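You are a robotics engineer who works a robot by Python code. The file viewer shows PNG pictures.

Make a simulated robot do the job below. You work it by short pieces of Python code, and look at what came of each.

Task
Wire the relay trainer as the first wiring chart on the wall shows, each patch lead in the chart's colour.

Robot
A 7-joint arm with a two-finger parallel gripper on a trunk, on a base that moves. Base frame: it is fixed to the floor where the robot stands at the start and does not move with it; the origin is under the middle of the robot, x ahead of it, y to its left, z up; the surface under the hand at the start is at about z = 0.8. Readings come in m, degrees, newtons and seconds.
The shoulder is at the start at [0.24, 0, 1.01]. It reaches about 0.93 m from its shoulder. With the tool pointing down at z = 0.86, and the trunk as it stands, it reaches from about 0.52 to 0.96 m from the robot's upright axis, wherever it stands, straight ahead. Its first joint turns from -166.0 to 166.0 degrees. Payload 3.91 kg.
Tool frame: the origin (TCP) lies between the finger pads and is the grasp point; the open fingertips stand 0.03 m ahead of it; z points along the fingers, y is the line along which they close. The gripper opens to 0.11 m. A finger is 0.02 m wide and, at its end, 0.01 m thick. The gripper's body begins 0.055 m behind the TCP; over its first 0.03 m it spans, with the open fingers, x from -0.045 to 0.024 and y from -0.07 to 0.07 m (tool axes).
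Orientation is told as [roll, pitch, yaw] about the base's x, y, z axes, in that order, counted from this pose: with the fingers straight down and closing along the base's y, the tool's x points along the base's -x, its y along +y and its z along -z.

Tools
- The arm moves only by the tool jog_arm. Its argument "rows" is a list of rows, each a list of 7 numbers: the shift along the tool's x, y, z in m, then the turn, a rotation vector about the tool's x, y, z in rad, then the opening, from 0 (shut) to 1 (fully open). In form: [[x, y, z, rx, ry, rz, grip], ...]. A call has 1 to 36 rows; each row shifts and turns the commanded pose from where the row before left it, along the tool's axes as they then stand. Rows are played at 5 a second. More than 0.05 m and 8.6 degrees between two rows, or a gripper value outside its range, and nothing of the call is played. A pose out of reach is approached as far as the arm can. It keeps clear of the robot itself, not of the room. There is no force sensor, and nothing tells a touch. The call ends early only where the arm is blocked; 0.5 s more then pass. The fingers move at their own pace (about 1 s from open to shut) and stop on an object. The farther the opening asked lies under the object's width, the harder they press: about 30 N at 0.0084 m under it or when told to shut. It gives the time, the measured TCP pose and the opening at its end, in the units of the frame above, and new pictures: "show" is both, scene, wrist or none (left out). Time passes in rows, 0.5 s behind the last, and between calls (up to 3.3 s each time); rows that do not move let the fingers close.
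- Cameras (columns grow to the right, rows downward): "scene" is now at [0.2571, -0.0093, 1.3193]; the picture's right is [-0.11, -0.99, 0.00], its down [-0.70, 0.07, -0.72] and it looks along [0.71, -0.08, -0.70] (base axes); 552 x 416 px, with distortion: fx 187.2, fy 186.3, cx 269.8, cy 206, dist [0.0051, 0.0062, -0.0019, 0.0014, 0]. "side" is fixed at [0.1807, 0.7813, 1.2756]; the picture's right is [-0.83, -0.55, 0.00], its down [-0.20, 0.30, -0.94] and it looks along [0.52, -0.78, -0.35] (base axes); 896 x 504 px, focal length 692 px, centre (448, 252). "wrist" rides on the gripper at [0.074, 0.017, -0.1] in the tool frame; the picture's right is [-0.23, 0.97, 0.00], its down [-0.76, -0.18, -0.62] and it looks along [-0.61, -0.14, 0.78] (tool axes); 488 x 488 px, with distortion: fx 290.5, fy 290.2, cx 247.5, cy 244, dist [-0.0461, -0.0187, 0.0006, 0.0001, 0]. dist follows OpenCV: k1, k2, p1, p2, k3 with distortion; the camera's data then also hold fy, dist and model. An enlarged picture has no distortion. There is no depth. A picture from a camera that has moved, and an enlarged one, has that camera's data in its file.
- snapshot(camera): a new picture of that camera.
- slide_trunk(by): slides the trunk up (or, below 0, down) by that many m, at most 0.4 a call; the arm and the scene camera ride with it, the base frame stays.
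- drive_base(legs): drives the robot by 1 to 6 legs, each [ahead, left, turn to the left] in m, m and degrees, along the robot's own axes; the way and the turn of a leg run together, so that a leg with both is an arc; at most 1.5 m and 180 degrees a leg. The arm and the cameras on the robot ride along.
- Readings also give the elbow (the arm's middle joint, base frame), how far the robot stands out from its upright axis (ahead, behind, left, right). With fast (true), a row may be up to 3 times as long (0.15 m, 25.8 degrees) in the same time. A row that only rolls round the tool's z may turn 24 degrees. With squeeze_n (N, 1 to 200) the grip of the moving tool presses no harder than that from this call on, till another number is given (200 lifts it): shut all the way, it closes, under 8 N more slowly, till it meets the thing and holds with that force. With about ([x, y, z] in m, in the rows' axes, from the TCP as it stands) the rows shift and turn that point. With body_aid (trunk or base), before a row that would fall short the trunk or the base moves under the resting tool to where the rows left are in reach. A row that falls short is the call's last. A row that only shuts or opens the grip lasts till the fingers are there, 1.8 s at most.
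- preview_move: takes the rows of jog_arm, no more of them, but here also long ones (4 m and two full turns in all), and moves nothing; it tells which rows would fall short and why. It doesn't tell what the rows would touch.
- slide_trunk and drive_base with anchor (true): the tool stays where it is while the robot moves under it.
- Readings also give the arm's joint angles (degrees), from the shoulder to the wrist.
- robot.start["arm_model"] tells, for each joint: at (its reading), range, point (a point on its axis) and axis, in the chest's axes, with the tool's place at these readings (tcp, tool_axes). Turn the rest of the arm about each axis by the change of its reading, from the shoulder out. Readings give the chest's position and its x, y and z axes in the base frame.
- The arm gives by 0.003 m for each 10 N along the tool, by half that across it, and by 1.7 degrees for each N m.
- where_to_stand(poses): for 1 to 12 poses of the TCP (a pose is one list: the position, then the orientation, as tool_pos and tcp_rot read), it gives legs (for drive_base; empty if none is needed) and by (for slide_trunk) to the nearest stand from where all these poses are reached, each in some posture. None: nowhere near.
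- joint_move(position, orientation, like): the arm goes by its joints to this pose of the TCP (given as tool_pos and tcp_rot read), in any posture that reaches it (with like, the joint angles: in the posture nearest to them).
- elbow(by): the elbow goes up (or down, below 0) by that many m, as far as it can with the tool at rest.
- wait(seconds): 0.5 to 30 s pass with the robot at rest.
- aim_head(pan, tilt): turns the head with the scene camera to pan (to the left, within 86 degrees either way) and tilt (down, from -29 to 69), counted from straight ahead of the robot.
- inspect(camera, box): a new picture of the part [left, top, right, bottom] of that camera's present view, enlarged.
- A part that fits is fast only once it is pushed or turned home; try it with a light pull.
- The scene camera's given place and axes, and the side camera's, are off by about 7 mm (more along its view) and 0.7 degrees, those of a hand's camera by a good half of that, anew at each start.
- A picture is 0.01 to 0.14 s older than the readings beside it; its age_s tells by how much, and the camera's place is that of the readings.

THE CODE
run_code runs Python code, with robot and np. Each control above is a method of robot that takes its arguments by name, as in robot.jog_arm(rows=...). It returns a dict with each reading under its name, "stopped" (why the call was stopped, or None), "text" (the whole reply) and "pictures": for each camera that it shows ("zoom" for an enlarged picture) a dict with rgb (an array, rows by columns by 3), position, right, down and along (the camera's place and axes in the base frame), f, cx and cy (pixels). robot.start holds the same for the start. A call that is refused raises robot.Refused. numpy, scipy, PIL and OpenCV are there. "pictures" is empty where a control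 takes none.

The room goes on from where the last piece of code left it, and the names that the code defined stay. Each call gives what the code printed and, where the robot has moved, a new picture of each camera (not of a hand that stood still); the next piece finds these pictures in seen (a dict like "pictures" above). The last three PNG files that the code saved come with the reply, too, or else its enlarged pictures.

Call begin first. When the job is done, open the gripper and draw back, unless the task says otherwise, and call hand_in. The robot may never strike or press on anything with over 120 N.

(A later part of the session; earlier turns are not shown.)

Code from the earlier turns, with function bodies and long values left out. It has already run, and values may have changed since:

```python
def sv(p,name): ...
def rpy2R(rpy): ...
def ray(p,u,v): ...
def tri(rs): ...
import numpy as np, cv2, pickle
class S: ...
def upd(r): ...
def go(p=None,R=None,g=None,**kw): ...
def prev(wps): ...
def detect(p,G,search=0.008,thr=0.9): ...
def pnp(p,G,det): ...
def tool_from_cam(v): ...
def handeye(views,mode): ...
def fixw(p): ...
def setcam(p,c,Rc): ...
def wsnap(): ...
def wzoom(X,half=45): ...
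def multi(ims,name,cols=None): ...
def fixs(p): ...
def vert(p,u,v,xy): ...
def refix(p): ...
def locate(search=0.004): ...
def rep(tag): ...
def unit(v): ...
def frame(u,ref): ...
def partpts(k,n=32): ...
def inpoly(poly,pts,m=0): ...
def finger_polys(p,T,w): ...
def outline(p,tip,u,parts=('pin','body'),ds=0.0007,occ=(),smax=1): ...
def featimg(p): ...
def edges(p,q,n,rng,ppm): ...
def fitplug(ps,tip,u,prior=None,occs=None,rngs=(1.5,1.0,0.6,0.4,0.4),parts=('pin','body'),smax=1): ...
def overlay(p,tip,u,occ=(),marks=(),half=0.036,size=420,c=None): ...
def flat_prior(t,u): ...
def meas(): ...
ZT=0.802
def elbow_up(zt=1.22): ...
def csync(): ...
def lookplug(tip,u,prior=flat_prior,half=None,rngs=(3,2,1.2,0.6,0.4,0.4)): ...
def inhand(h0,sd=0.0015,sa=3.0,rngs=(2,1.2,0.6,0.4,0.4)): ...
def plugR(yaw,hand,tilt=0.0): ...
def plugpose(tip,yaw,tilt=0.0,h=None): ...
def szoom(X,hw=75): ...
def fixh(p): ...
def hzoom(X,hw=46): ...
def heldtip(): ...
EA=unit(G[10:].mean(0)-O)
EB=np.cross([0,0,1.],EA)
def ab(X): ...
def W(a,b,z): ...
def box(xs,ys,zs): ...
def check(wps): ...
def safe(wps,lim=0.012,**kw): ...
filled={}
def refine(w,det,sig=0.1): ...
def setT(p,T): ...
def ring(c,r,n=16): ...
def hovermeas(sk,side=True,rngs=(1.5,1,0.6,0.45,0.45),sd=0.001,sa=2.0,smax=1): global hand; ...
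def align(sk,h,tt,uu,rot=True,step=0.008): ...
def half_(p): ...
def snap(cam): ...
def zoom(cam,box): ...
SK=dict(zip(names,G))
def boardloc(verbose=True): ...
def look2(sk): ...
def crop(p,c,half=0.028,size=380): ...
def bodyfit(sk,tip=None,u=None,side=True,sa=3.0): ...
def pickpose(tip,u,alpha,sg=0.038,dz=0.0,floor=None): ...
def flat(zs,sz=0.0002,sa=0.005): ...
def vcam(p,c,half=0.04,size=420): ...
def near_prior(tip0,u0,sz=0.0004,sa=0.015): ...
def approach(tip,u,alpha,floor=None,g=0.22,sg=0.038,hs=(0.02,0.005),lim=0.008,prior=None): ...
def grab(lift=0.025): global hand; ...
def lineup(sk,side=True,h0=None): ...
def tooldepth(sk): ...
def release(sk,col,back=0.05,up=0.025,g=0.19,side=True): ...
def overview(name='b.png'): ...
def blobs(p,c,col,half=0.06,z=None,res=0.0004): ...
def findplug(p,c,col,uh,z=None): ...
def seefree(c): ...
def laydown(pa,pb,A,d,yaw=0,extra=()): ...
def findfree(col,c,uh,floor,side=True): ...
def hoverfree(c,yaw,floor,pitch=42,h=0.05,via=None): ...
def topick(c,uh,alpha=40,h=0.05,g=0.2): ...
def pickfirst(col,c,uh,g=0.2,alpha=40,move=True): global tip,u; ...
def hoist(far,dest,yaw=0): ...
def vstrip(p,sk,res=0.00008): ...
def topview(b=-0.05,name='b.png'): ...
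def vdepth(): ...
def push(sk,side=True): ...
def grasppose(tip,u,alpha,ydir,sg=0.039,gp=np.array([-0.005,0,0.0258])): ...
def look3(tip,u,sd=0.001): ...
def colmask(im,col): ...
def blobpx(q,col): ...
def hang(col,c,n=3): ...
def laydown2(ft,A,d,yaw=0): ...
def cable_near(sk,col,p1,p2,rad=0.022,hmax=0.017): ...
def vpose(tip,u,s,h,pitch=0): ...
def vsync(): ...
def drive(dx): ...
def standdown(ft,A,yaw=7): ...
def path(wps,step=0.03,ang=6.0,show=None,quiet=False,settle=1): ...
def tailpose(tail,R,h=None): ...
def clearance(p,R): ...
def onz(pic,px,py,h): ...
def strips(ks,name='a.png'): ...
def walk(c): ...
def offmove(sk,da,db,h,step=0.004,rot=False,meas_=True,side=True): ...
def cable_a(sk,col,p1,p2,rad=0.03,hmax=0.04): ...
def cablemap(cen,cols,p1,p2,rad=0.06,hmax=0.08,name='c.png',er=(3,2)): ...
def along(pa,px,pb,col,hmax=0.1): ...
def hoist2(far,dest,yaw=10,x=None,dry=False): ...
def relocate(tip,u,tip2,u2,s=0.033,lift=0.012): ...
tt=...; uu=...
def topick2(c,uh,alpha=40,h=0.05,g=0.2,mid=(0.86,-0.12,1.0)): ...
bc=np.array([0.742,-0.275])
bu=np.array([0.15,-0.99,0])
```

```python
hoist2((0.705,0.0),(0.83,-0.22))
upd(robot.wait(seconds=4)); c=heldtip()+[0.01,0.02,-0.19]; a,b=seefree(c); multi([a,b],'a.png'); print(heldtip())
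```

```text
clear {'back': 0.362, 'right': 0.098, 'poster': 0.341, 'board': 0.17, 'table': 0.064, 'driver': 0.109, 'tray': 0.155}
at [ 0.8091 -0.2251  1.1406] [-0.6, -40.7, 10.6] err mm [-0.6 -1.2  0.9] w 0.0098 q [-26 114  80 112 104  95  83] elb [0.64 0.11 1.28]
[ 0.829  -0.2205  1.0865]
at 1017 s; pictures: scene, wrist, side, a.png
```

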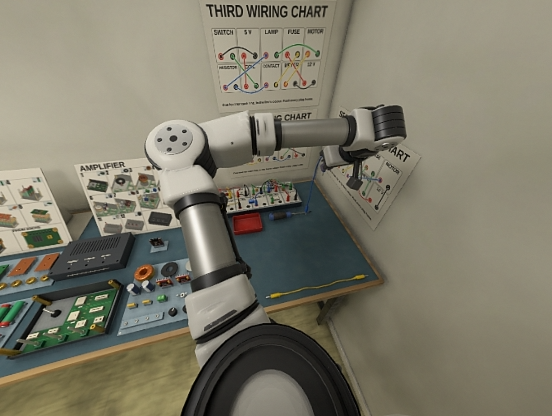

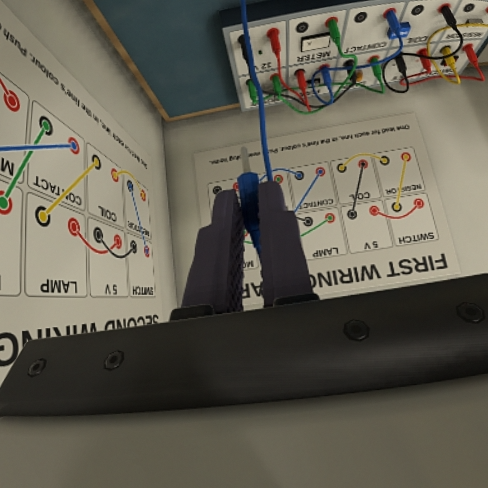

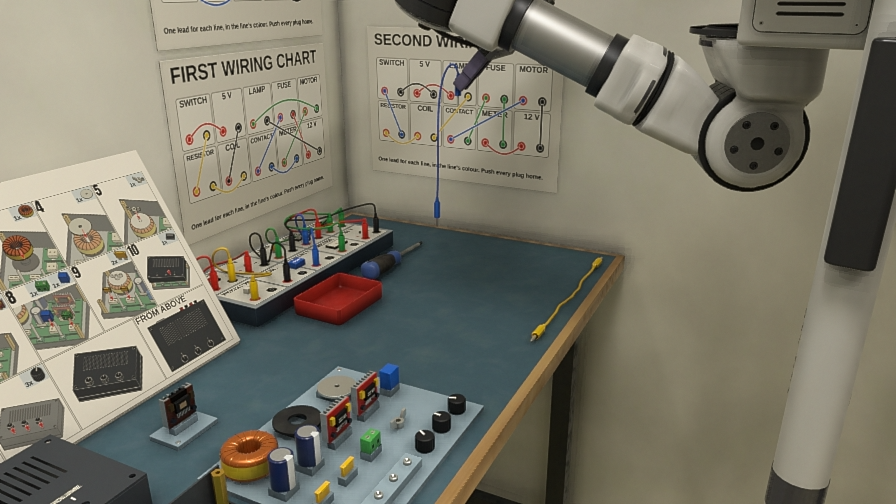

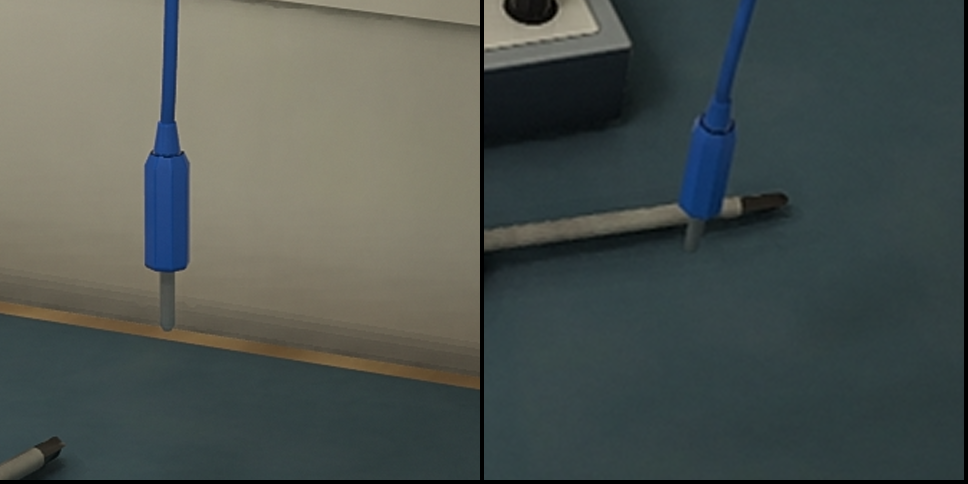

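```python
ft,e=tri([ray(S.fa,167,330),ray(S.fb,692-484,252)]); print(ft,e,ft-heldtip())
A=W(-0.163,-0.185,ZT); d=unit(EB-0.25*EA)
laydown2(ft,A,d,yaw=7); print(ab(heldtip()[None]))
safe([plugpose(W(-0.2,-0.095,0.915),7),plugpose(W(-0.18,-0.075,0.885),7)],step=0.006,settle=3,quiet=True)
sv(szoom(W(-0.12,-0.12,0.84),100),'a.png')
safe([plugpose(W(-0.10,-0.075,0.885),7),plugpose(W(-0.035,-0.095,0.882),7),plugpose(SK['F7']+[0,0,0.03],7)],step=0.006,settle=3)
sv(szoom(W(-0.07,-0.11,0.85),90),'b.png'); sv(hzoom(W(-0.08,-0.12,ZT)),'c.png')
```

```text
[ 0.8619 -0.2016  0.868 ] [np.float64(0.00028409334028028726), np.float64(0.000284093340280316)] [ 0.0329  0.0189 -0.2185]
[[-0.2152 -0.1318  0.955 ]]
clear {'back': 0.212, 'right': 0.19, 'poster': 0.273, 'board': 0.121, 'table': 0.124, 'driver': 0.11, 'tray': 0.124}
at [ 0.9631 -0.1163  0.9232] [-0.7, -40.8, 7.2] err mm [-2.2 -0.6  3.1] w 0.0096 q [-33  97 104  98 127  66  94] elb [0.65 0.17 1.17]
at 1041 s; pictures: scene, wrist, side, a.png, b.png, c.png
```

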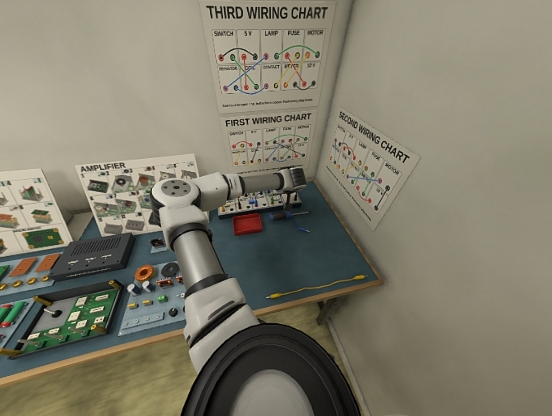

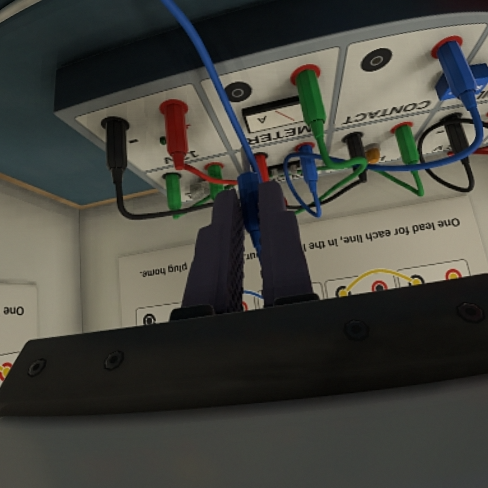

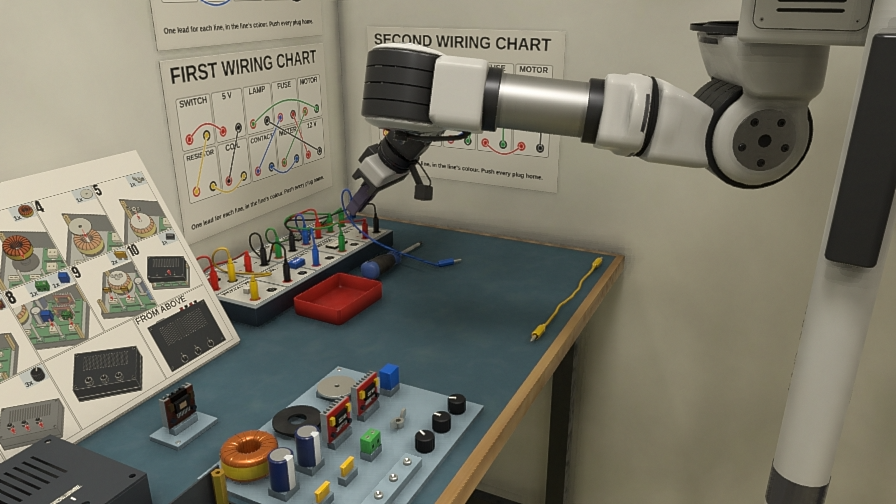

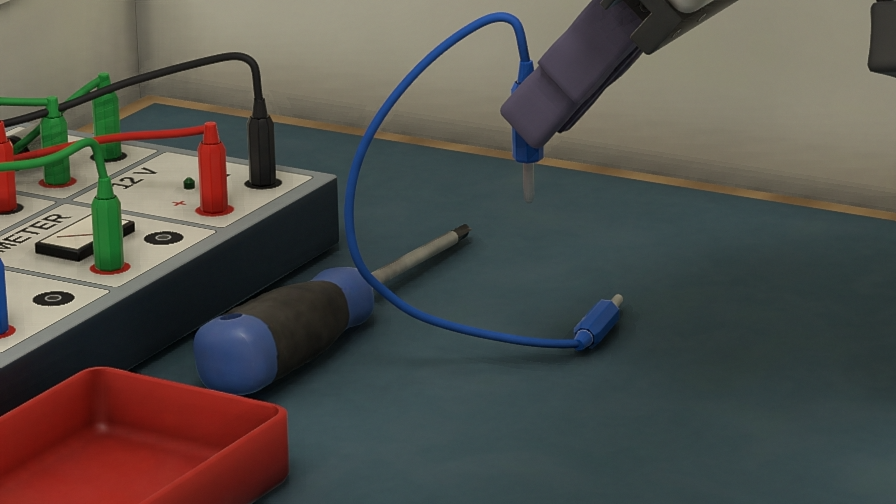

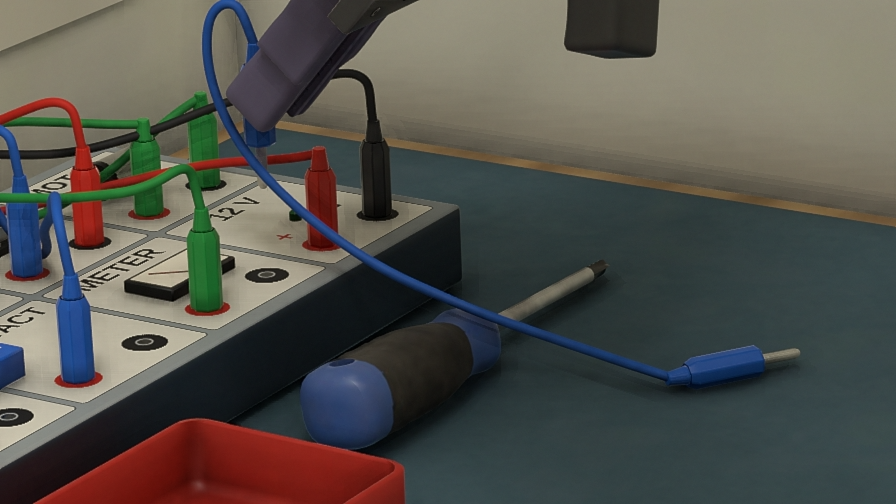

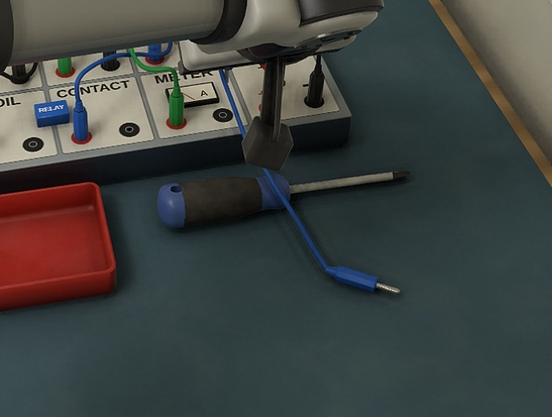

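```python
csync(); safe([plugpose(SK['F7']+[0,0,0.014],7)],step=0.004,settle=3,quiet=True)
p1=szoom(SK['F7']+[0,0,0.03],50); p2=wzoom(SK['F7']+[0,0,0.02],130); sv(p1,'a.png'); sv(p2,'b.png'); sv(hzoom(SK['F7']),'c.png')
```

```text
at 1043 s; pictures: scene, wrist, side, a.png, b.png, c.png
```

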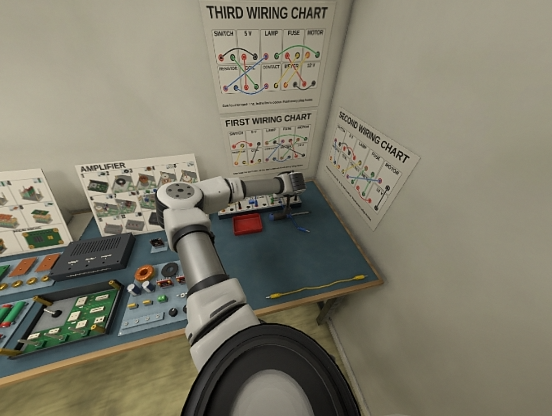

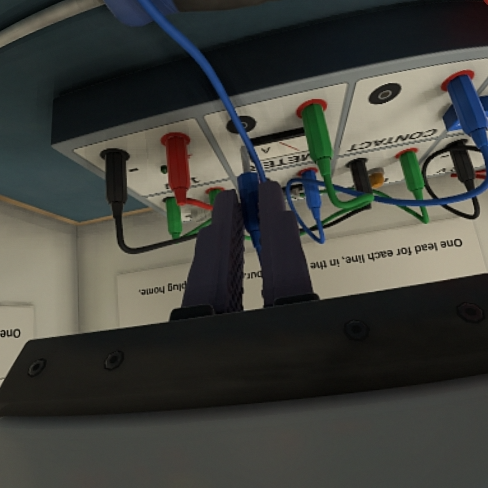

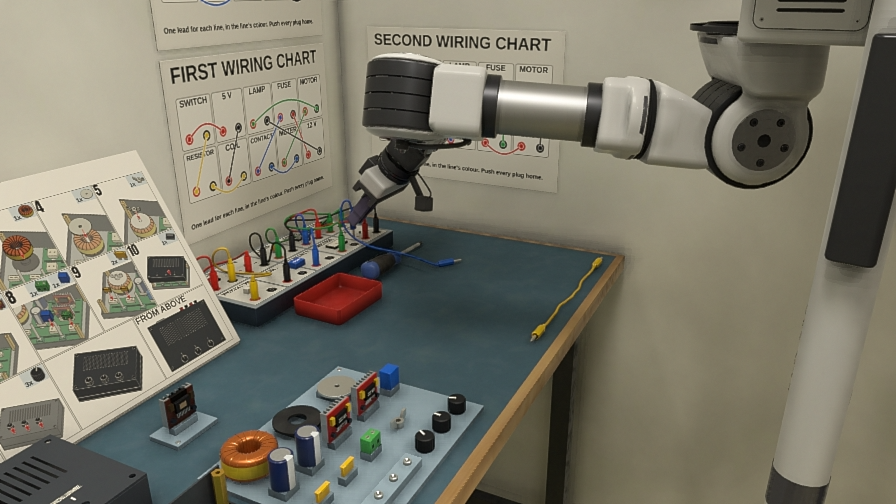

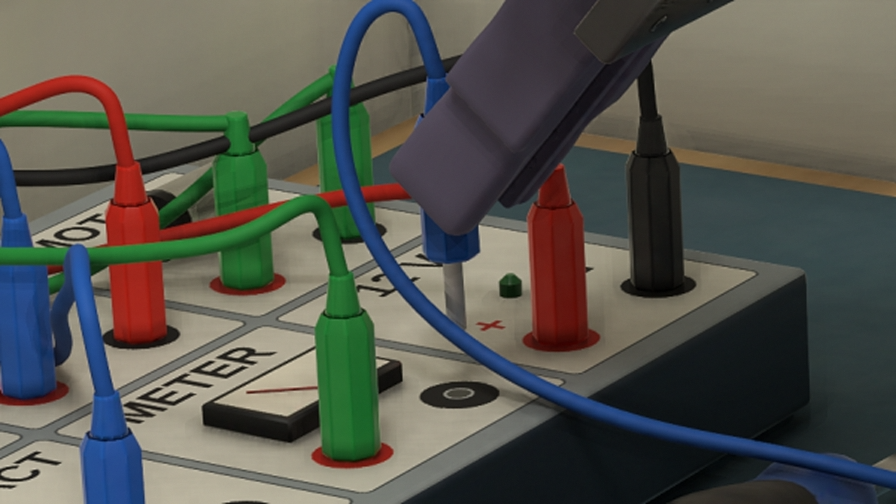

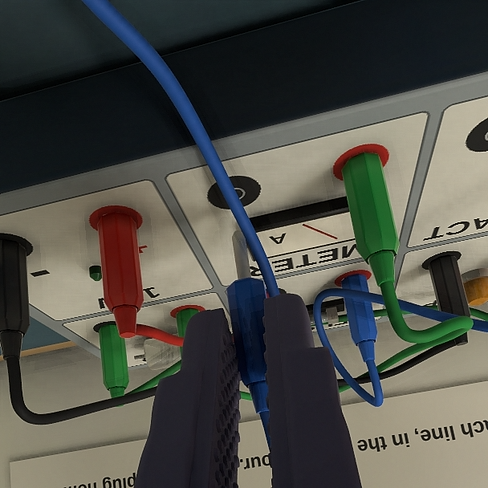

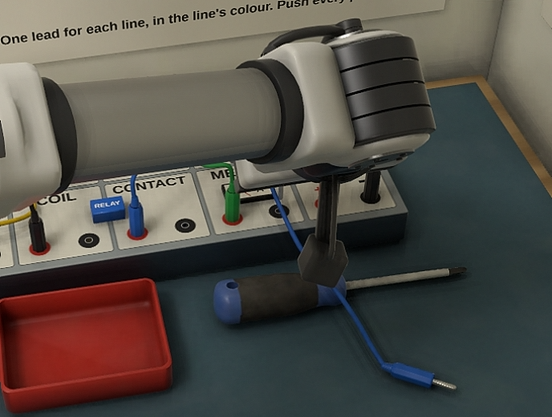

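```python
for px in [(272,290),(263,265),(253,242),(243,220),(232,198),(218,170),(205,145),(170,85)]: print(px,along(p2,px,p1,'blue'))
print('F7 a=0 b=-95', ab(heldtip()[None]))
```

```text
(272, 290) [(12, -89, 28), (-5, -88, 35)]
(263, 265) [(7, -90, 22)]
(253, 242) [(1, -92, 16)]
(243, 220) [(-4, -93, 12)]
(232, 198) [(-11, -95, 8)]
(218, 170) [(-18, -97, 4)]
(205, 145) [(-25, -98, 2)]
(170, 85) []
F7 a=0 b=-95 [[-0.0003 -0.0959  0.849 ]]
at 1043 s; pictures: none, as the robot has not moved
```

```python
F7=SK['F7']
wps=[plugpose(F7+[0,0,0.03],7),plugpose(F7-0.03*EA+0.01*EB+[0,0,0.035],25),plugpose(F7-0.045*EA+0.045*EB+[0,0,0.025],45),plugpose(F7-0.045*EA+0.045*EB+[0,0,0.012],45),plugpose(F7-0.028*EA+0.01*EB+[0,0,0.014],38),plugpose(F7+[0,0,0.016],35)]
print({k:round(float(v),3) for k,v in check(wps).items()},prev(wps))
safe(wps,step=0.005,ang=4,settle=3)
p1=szoom(SK['F7']+[0,0,0.03],60); p2=wzoom(SK['F7']+[0,0,0.02],130); sv(p1,'a.png'); sv(p2,'b.png'); sv(hzoom(SK['F7']+[-0.06,0,0]),'c.png')
```

```text
{'back': 0.191, 'right': 0.127, 'poster': 0.27, 'board': 0.098, 'table': 0.106, 'driver': 0.095, 'tray': 0.11} every row is in reach
clear {'back': 0.191, 'right': 0.127, 'poster': 0.27, 'board': 0.098, 'table': 0.106, 'driver': 0.095, 'tray': 0.11}
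at [ 0.9695 -0.1264  0.905 ] [-1.0, -40.5, 35.7] err mm [ 0.5 -1.4 -1.1] w 0.0099 q [-21  95 105  86 124  84  73] elb [0.67 0.1  1.15]
at 1051 s; pictures: scene, wrist, side, a.png, b.png, c.png
```

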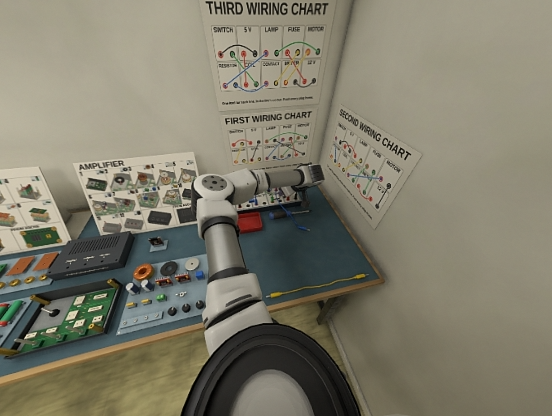

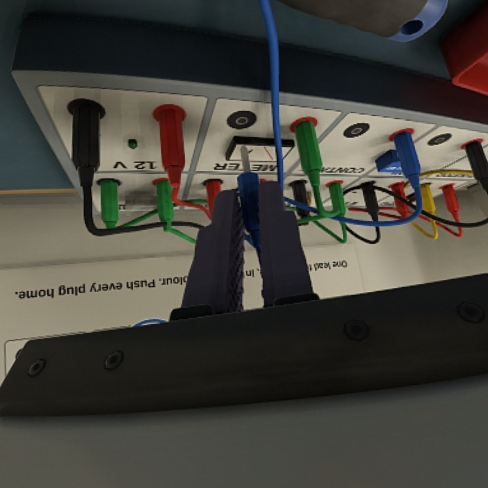

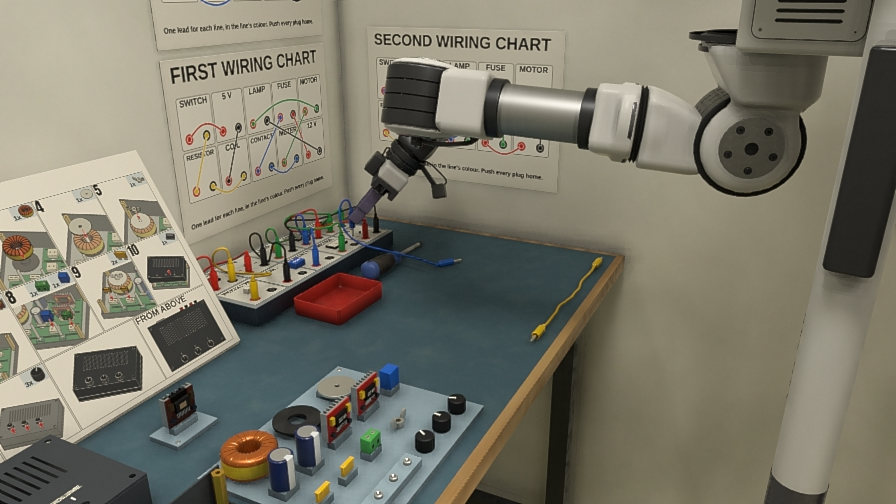

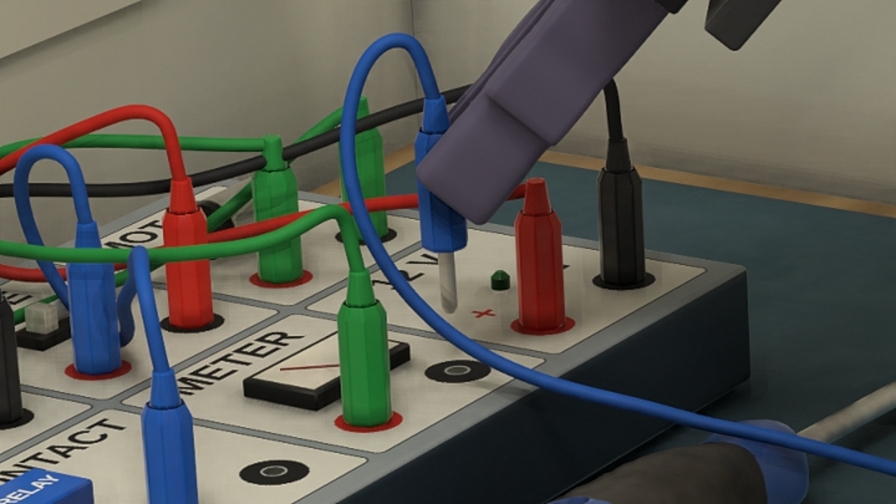

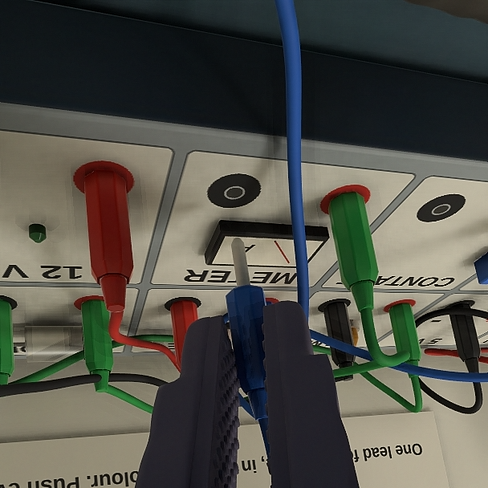

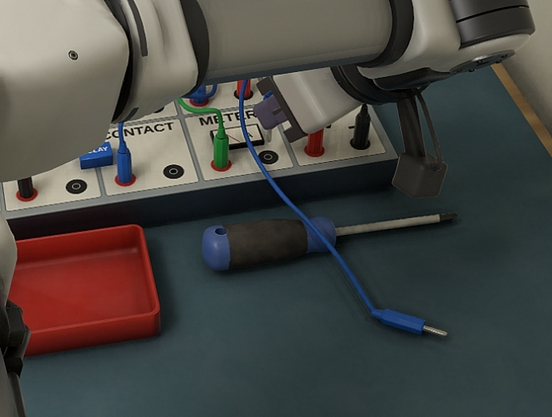

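```python
lineup('F7'); sv(wzoom(SK['F7']+[0,0,0.02],130),'b.png')
```

```text
sockets ['F5', 'F7', 'F3'] corr mm [0.3 0.3 0.5] maxres 0.8
  tip-socket mm [ 1.87 -0.41 14.91] tilt deg [-1.4 -0.3] inl [(74, 83), (92, 102)] hand tip [19.8  0.9 56.3] alpha 41.8
  sockets ['F5', 'F7', 'F3'] corr mm [ 0.3 -0.1 -0.2] maxres 0.9
  tip-socket mm [-1.29 -0.02  7.31] tilt deg [-0.4  0.1] inl [(80, 83), (86, 99)] hand tip [19.9  0.9 56.1] alpha 41.9
  sockets ['F5', 'F3', 'F7'] corr mm [0.2 0.1 0.6] maxres 2.2
  tip-socket mm [-0.4   0.28  3.48] tilt deg [-0.4  0. ] inl [(76, 83), (84, 99)] hand tip [20.   0.9 55.9] alpha 41.9
at 1053 s; pictures: scene, wrist, side, a.png, b.png
```

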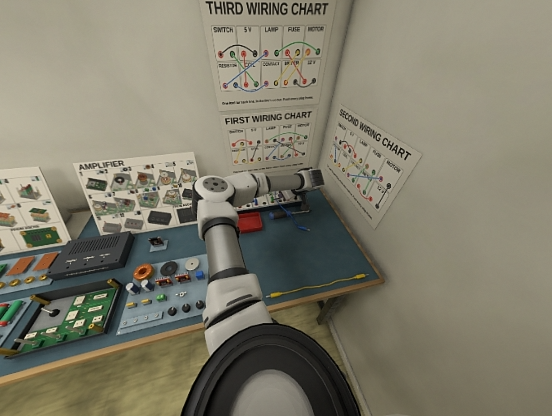

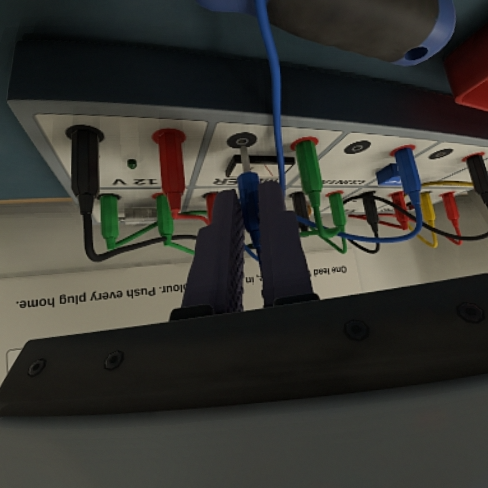

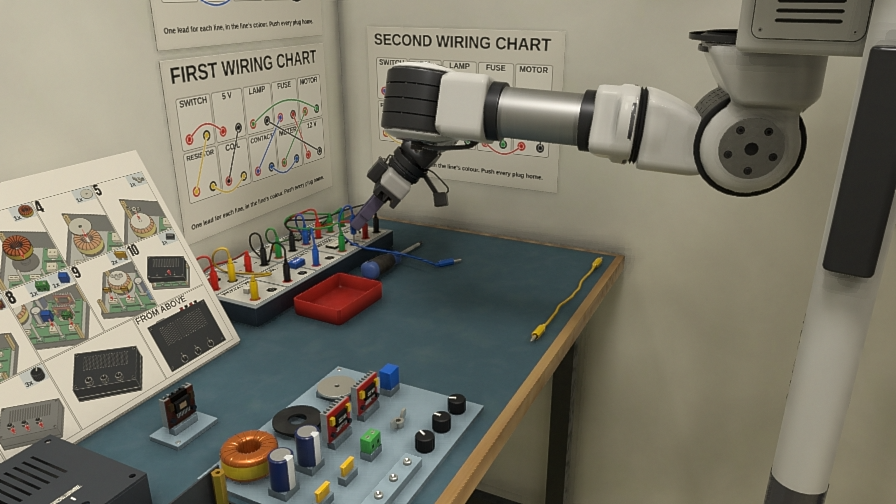

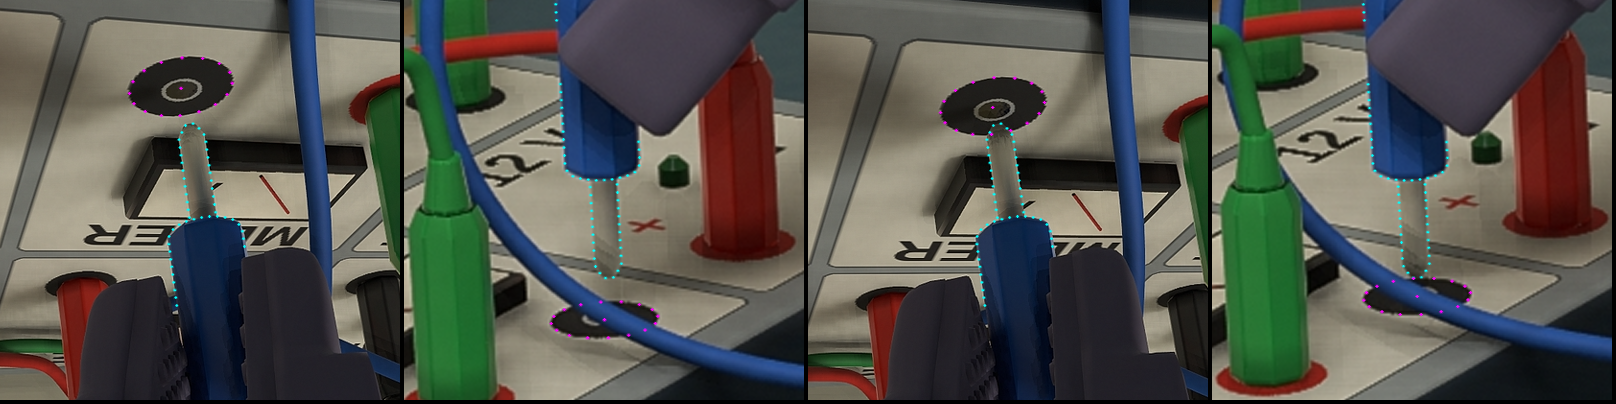

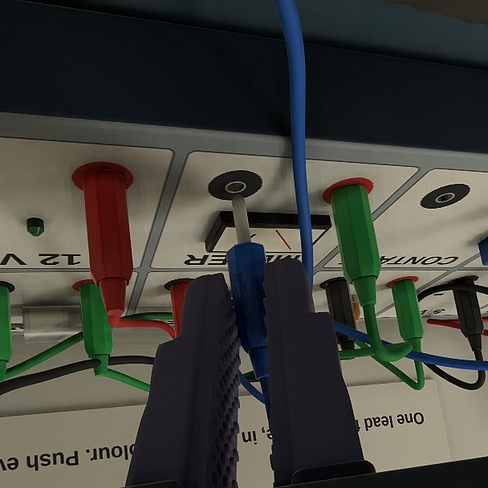

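```python
push('F7'); release('F7','blue',g=0.17); sv(szoom(W(-0.06,-0.11,0.84),90),'b.png'); strips(['B0','F4','F6','F7','F8','F9'],'c.png')
```

```text
depths [3.7, 10.5, 16.9, 17.2] last cmd 25 under light pull 16.5
at [ 0.9392 -0.145   0.9347] [-1.6, -41.6, 36.1] err mm [-1.1 -0.8 -1.2] w 0.0188 q [-21  99 104  93 122  88  69] elb [0.67 0.1  1.17]
  depth mm 16.74 tilt [-0.7 -0.3] [(91, 105), (86, 103)] tool says [-27.6 -19.9  46.2] cmd [-27.5 -18.6  45.4]
at 1063 s; pictures: scene, wrist, side, a.png, b.png, c.png
```

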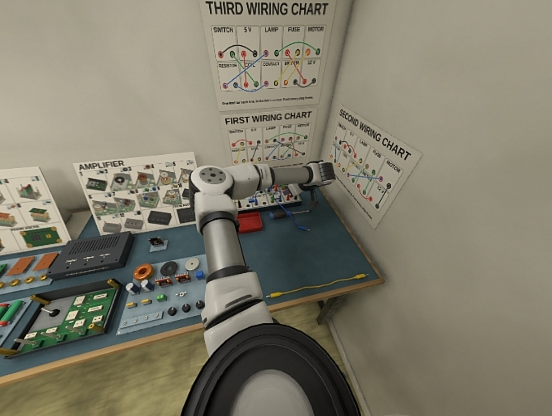

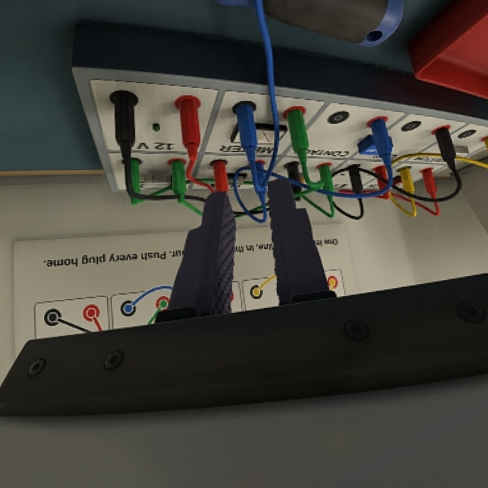

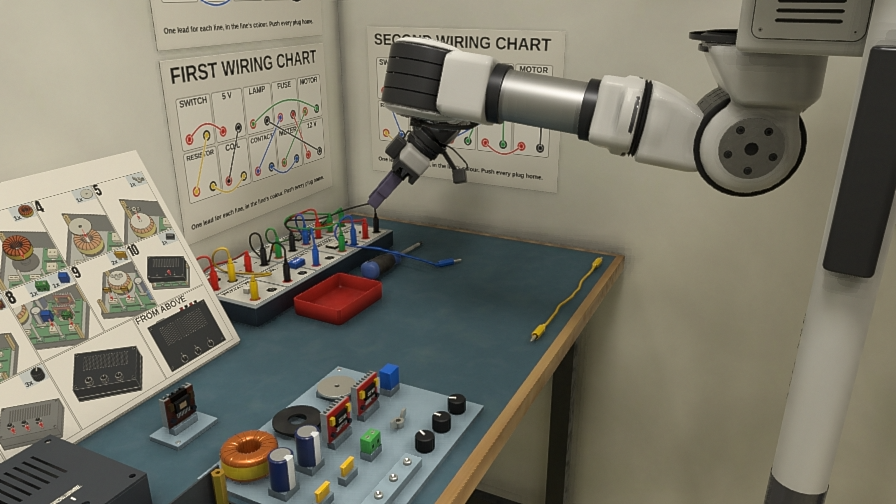

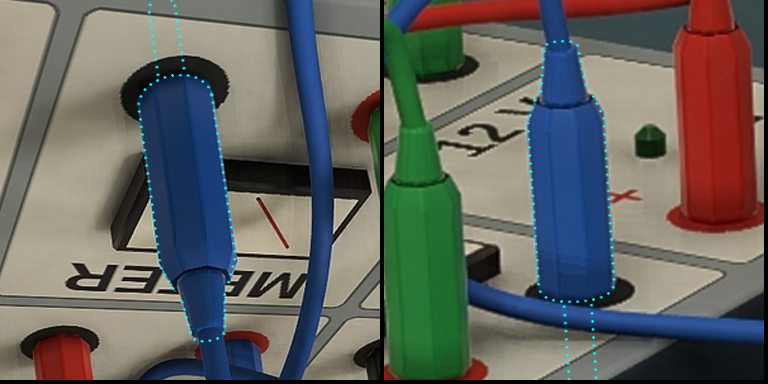

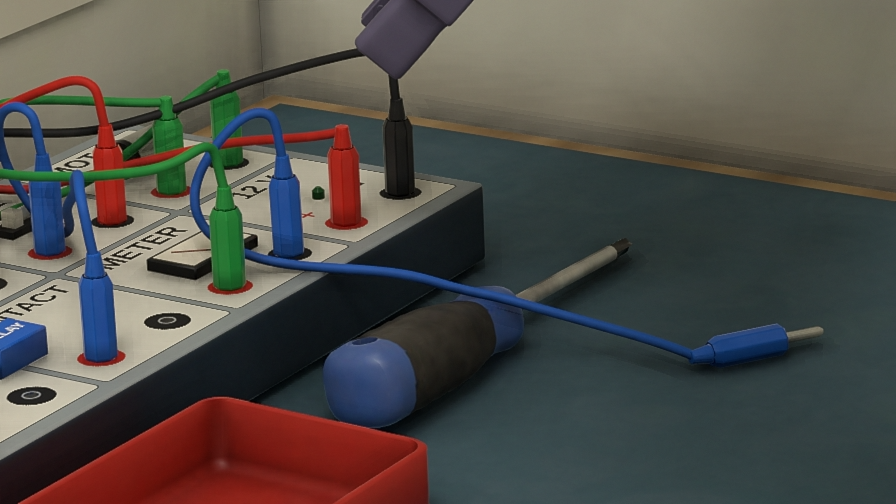

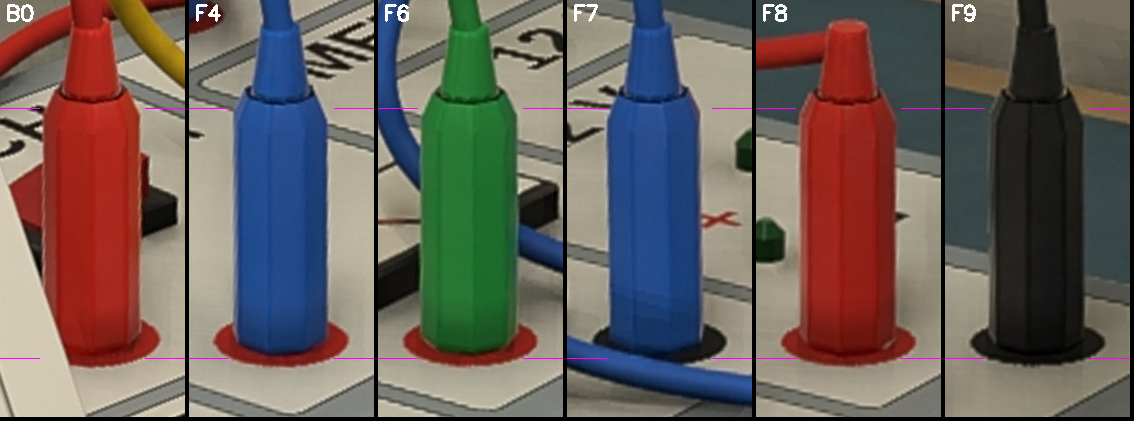

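```python
z=szoom(W(-0.06,-0.11,0.84),90); t_=onz(z,823,331,0.8075); e_=onz(z,693,357,0.8075); gu=unit(t_-e_); gc=t_-gu*0.032; print(gc,gu,ab(np.array([t_,e_])))
for al in (40,44,48,52): print(al,{k:round(float(v),3) for k,v in clearance(*pickpose(t_,gu,al)).items()})
yw=np.degrees(np.arctan2(-gu[1],-gu[0]))
hoverfree(gc,yw,ZT,pitch=42,via=[(S.p+[-0.04,0,0.035],None,0.25),([0.86,-0.17,0.97],rpy2R([0,5,50]),0.25)])
tip,u=findfree('blue',gc,gu,ZT); tip[2]=0.8075; u=unit(u*[1,1,0])
for al in (40,44,48,52): print(al,{k:round(float(v),3) for k,v in clearance(*pickpose(tip,u,al)).items()})
```

```text
[ 0.8332 -0.187   0.8075] [-0.4708 -0.8823  0.    ] [[-0.1789 -0.1761  0.8075]
 [-0.1479 -0.132   0.8075]]
40 {'back': 0.185, 'right': 0.205, 'poster': 0.193, 'board': 0.033, 'table': 0.027, 'driver': 0.0, 'tray': 0.055}
44 {'back': 0.192, 'right': 0.2, 'poster': 0.207, 'board': 0.036, 'table': 0.033, 'driver': 0.001, 'tray': 0.063}
48 {'back': 0.199, 'right': 0.196, 'poster': 0.221, 'board': 0.04, 'table': 0.039, 'driver': 0.007, 'tray': 0.071}
52 {'back': 0.206, 'right': 0.191, 'poster': 0.236, 'board': 0.044, 'table': 0.044, 'driver': 0.013, 'tray': 0.08}
clear {'back': 0.202, 'right': 0.111, 'poster': 0.24, 'board': 0.08, 'table': 0.09, 'driver': 0.058, 'tray': 0.107}
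at [ 0.8404 -0.175   0.8813] [-0.3, 42.2, 61.9] err mm [1.3 0.8 0.3] w 0.0329 q [-36  80  96  82  57  72  81] elb [0.64 0.18 1.08]
elbow [0.652 0.145 1.204]
blob [ 0.835  -0.1887  0.809 ] [-0.4554 -0.8903  0.    ] 377 off [ 2. -2.]
  hyp 0 [ 0.8201 -0.2179  0.8075] [-0.4628 -0.8865  0.0005] [(151, 153)] [(151, 153), (105, 141)]
  hyp 10.5 [ 0.8202 -0.2179  0.8065] [-0.4587 -0.8876 -0.042 ] [(135, 150)] [(143, 152), (74, 140)]
40 {'back': 0.185, 'right': 0.203, 'poster': 0.195, 'board': 0.031, 'table': 0.027, 'driver': 0.0, 'tray': 0.056}
44 {'back': 0.192, 'right': 0.198, 'poster': 0.208, 'board': 0.035, 'table': 0.033, 'driver': 0.001, 'tray': 0.064}
48 {'back': 0.199, 'right': 0.194, 'poster': 0.223, 'board': 0.039, 'table': 0.039, 'driver': 0.007, 'tray': 0.073}
52 {'back': 0.206, 'right': 0.189, 'poster': 0.237, 'board': 0.043, 'table': 0.044, 'driver': 0.012, 'tray': 0.082}
at 1071 s; pictures: scene, wrist, side, a.png
```

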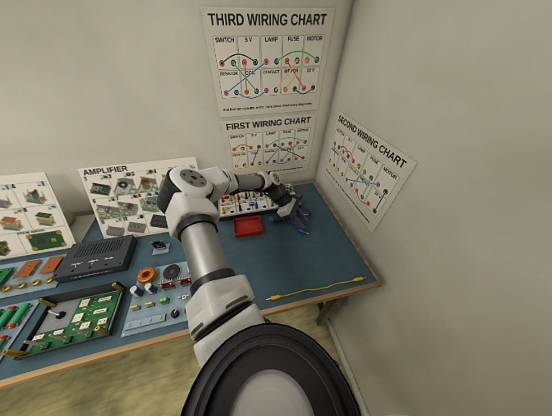

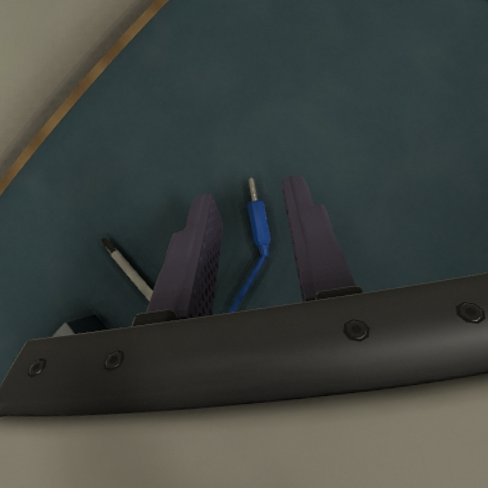

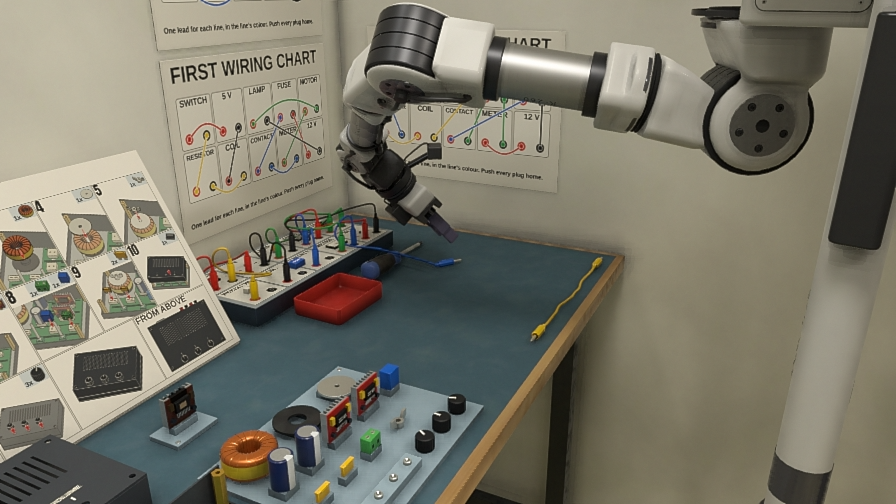

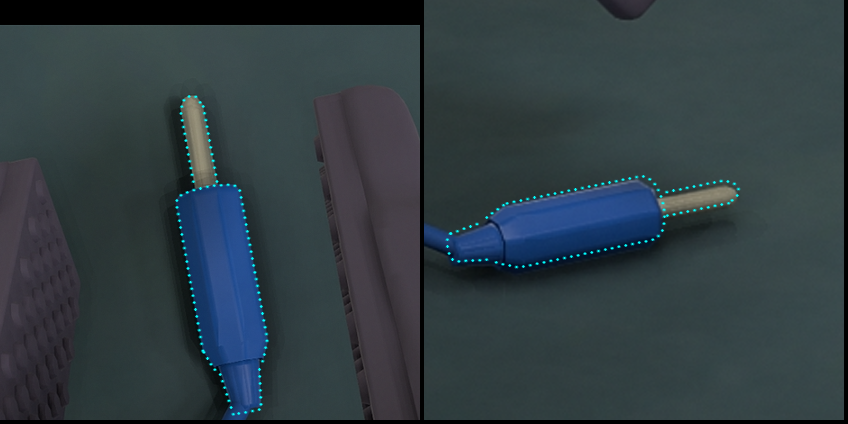

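```python
u2=unit(0.15*EA-EB); tip2=W(-0.152,-0.135,0.8075)+u2*0.055
tip,u=relocate(tip,u,tip2,u2); print(S.last['elbow'],ab(np.array([tip,tip-u*0.055])))
for al in (40,43,46): print(al,{k:round(float(v),3) for k,v in clearance(*pickpose(tip,u,al)).items()})
sv(szoom(W(-0.06,-0.11,0.84),90),'b.png')
```

```text
plug tip [ 0.8205 -0.22    0.8075] u [-0.4633 -0.8862 -0.0014] inl [(122, 127)] moved [ 0.4 -2.1  0. ]
plug tip [ 0.8209 -0.2198  0.8075] u [-0.4628 -0.8865 -0.0015] inl [(121, 125)] moved [ 0.4  0.2 -0. ]
width 0.0098
plug tip [ 0.8529 -0.2248  0.8074] u [ 0.2645 -0.9644 -0.0022] inl [(128, 129)] moved [-1.6 -0.7 -0.1]
[0.6692, 0.0796, 1.2234] [[-0.1455 -0.1899  0.8074]
 [-0.1535 -0.1355  0.8076]]
40 {'back': 0.278, 'right': 0.223, 'poster': 0.232, 'board': 0.067, 'table': 0.027, 'driver': 0.011, 'tray': 0.056}
43 {'back': 0.277, 'right': 0.214, 'poster': 0.24, 'board': 0.067, 'table': 0.031, 'driver': 0.015, 'tray': 0.062}
46 {'back': 0.277, 'right': 0.205, 'poster': 0.249, 'board': 0.068, 'table': 0.036, 'driver': 0.018, 'tray': 0.068}
at 1084 s; pictures: scene, wrist, side, a.png, b.png
```

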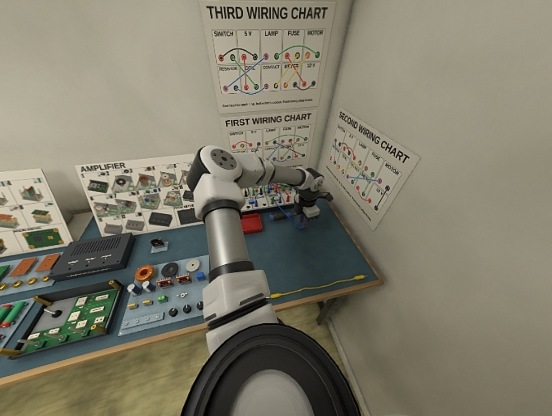

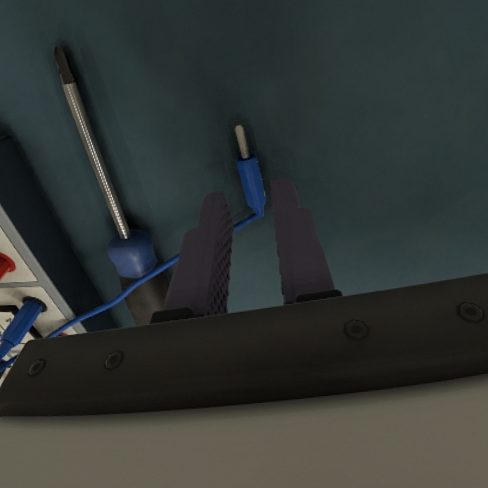

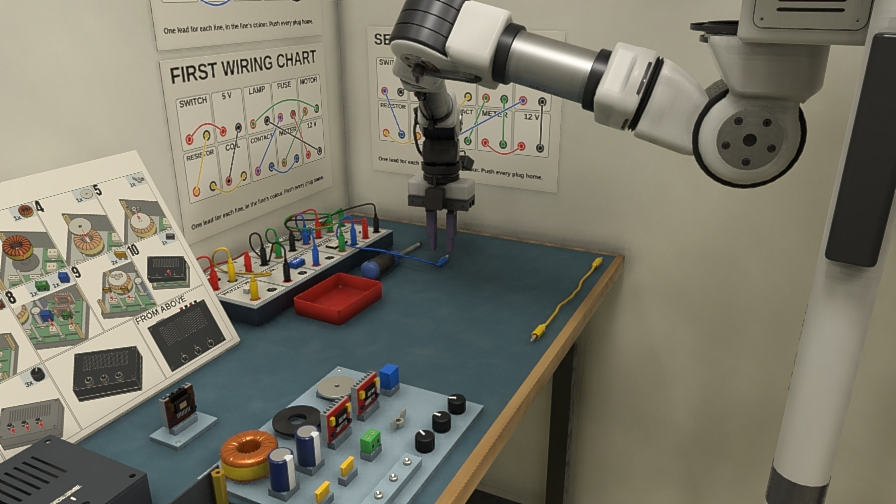

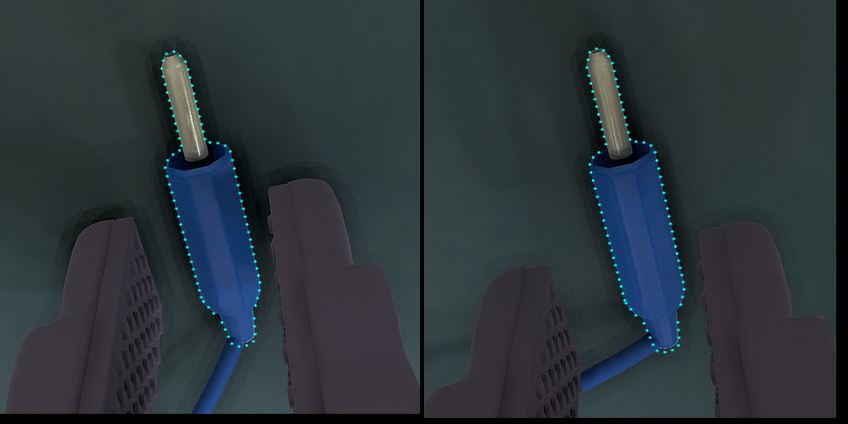

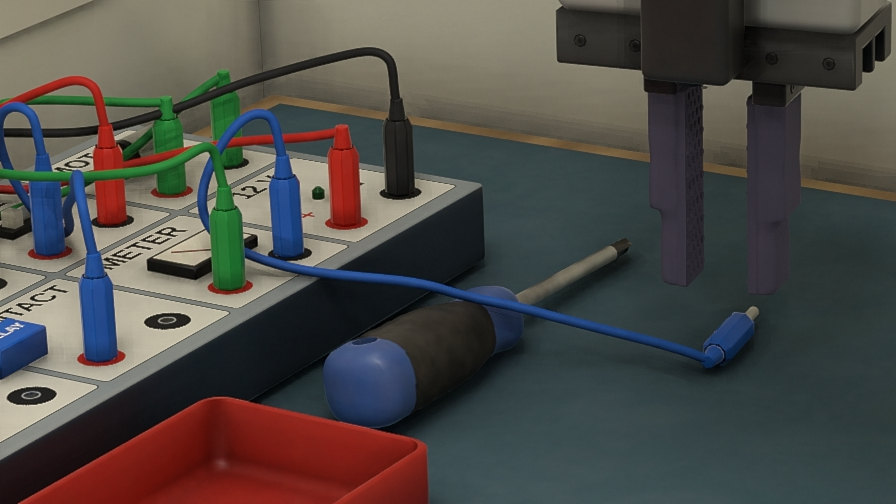

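```python
gc=tip-u*0.032
hoverfree(gc+[0,0.005,0],105,ZT,pitch=48,h=0.04,via=[(S.p+[0,0.005,0.03],None,0.25)])
tip,u=lookplug(tip,u,flat(ZT))[:2]
tip,u=approach(tip,u,42,g=0.19,sg=0.037,hs=(0.02,0.007),prior=flat(ZT),lim=0.007)
multi(S.ov[-2:],'c.png'); sv(szoom(tip-u*0.07,80),'b.png')
```

```text
clear {'back': 0.265, 'right': 0.088, 'poster': 0.252, 'board': 0.083, 'table': 0.071, 'driver': 0.054, 'tray': 0.091}
at [ 0.8428 -0.174   0.8688] [0.1, 48.2, 105.3] err mm [ 2.4 -0.1 -0.7] w 0.0327 q [-49  87 107 106  72  30  34] elb [0.59 0.25 1.1 ]
elbow [0.612 0.214 1.198]
plug tip [ 0.8534 -0.2229  0.8075] u [ 0.2639 -0.9645  0.0015] inl [(150, 152)] moved [0.5 1.9 0.1]
plug tip [ 0.8535 -0.2223  0.8076] u [ 0.2654 -0.9641  0.0024] inl [(148, 152)] moved [0.2 0.7 0.1]
plug tip [ 0.853  -0.2228  0.8075] u [ 0.2645 -0.9644  0.0003] inl [(143, 151)] moved [-0.6 -0.5 -0.1]
plug tip [ 0.8525 -0.2218  0.8076] u [ 0.2626 -0.9649  0.002 ] inl [(142, 149)] moved [-0.5  1.   0.1]
corner [ 0.8439 -0.1874  0.8008] grasp pt in tool [-6.7  0.7 23.6] elbow [0.6139, 0.2142, 1.1634]
at 1092 s; pictures: scene, wrist, side, c.png, b.png
```

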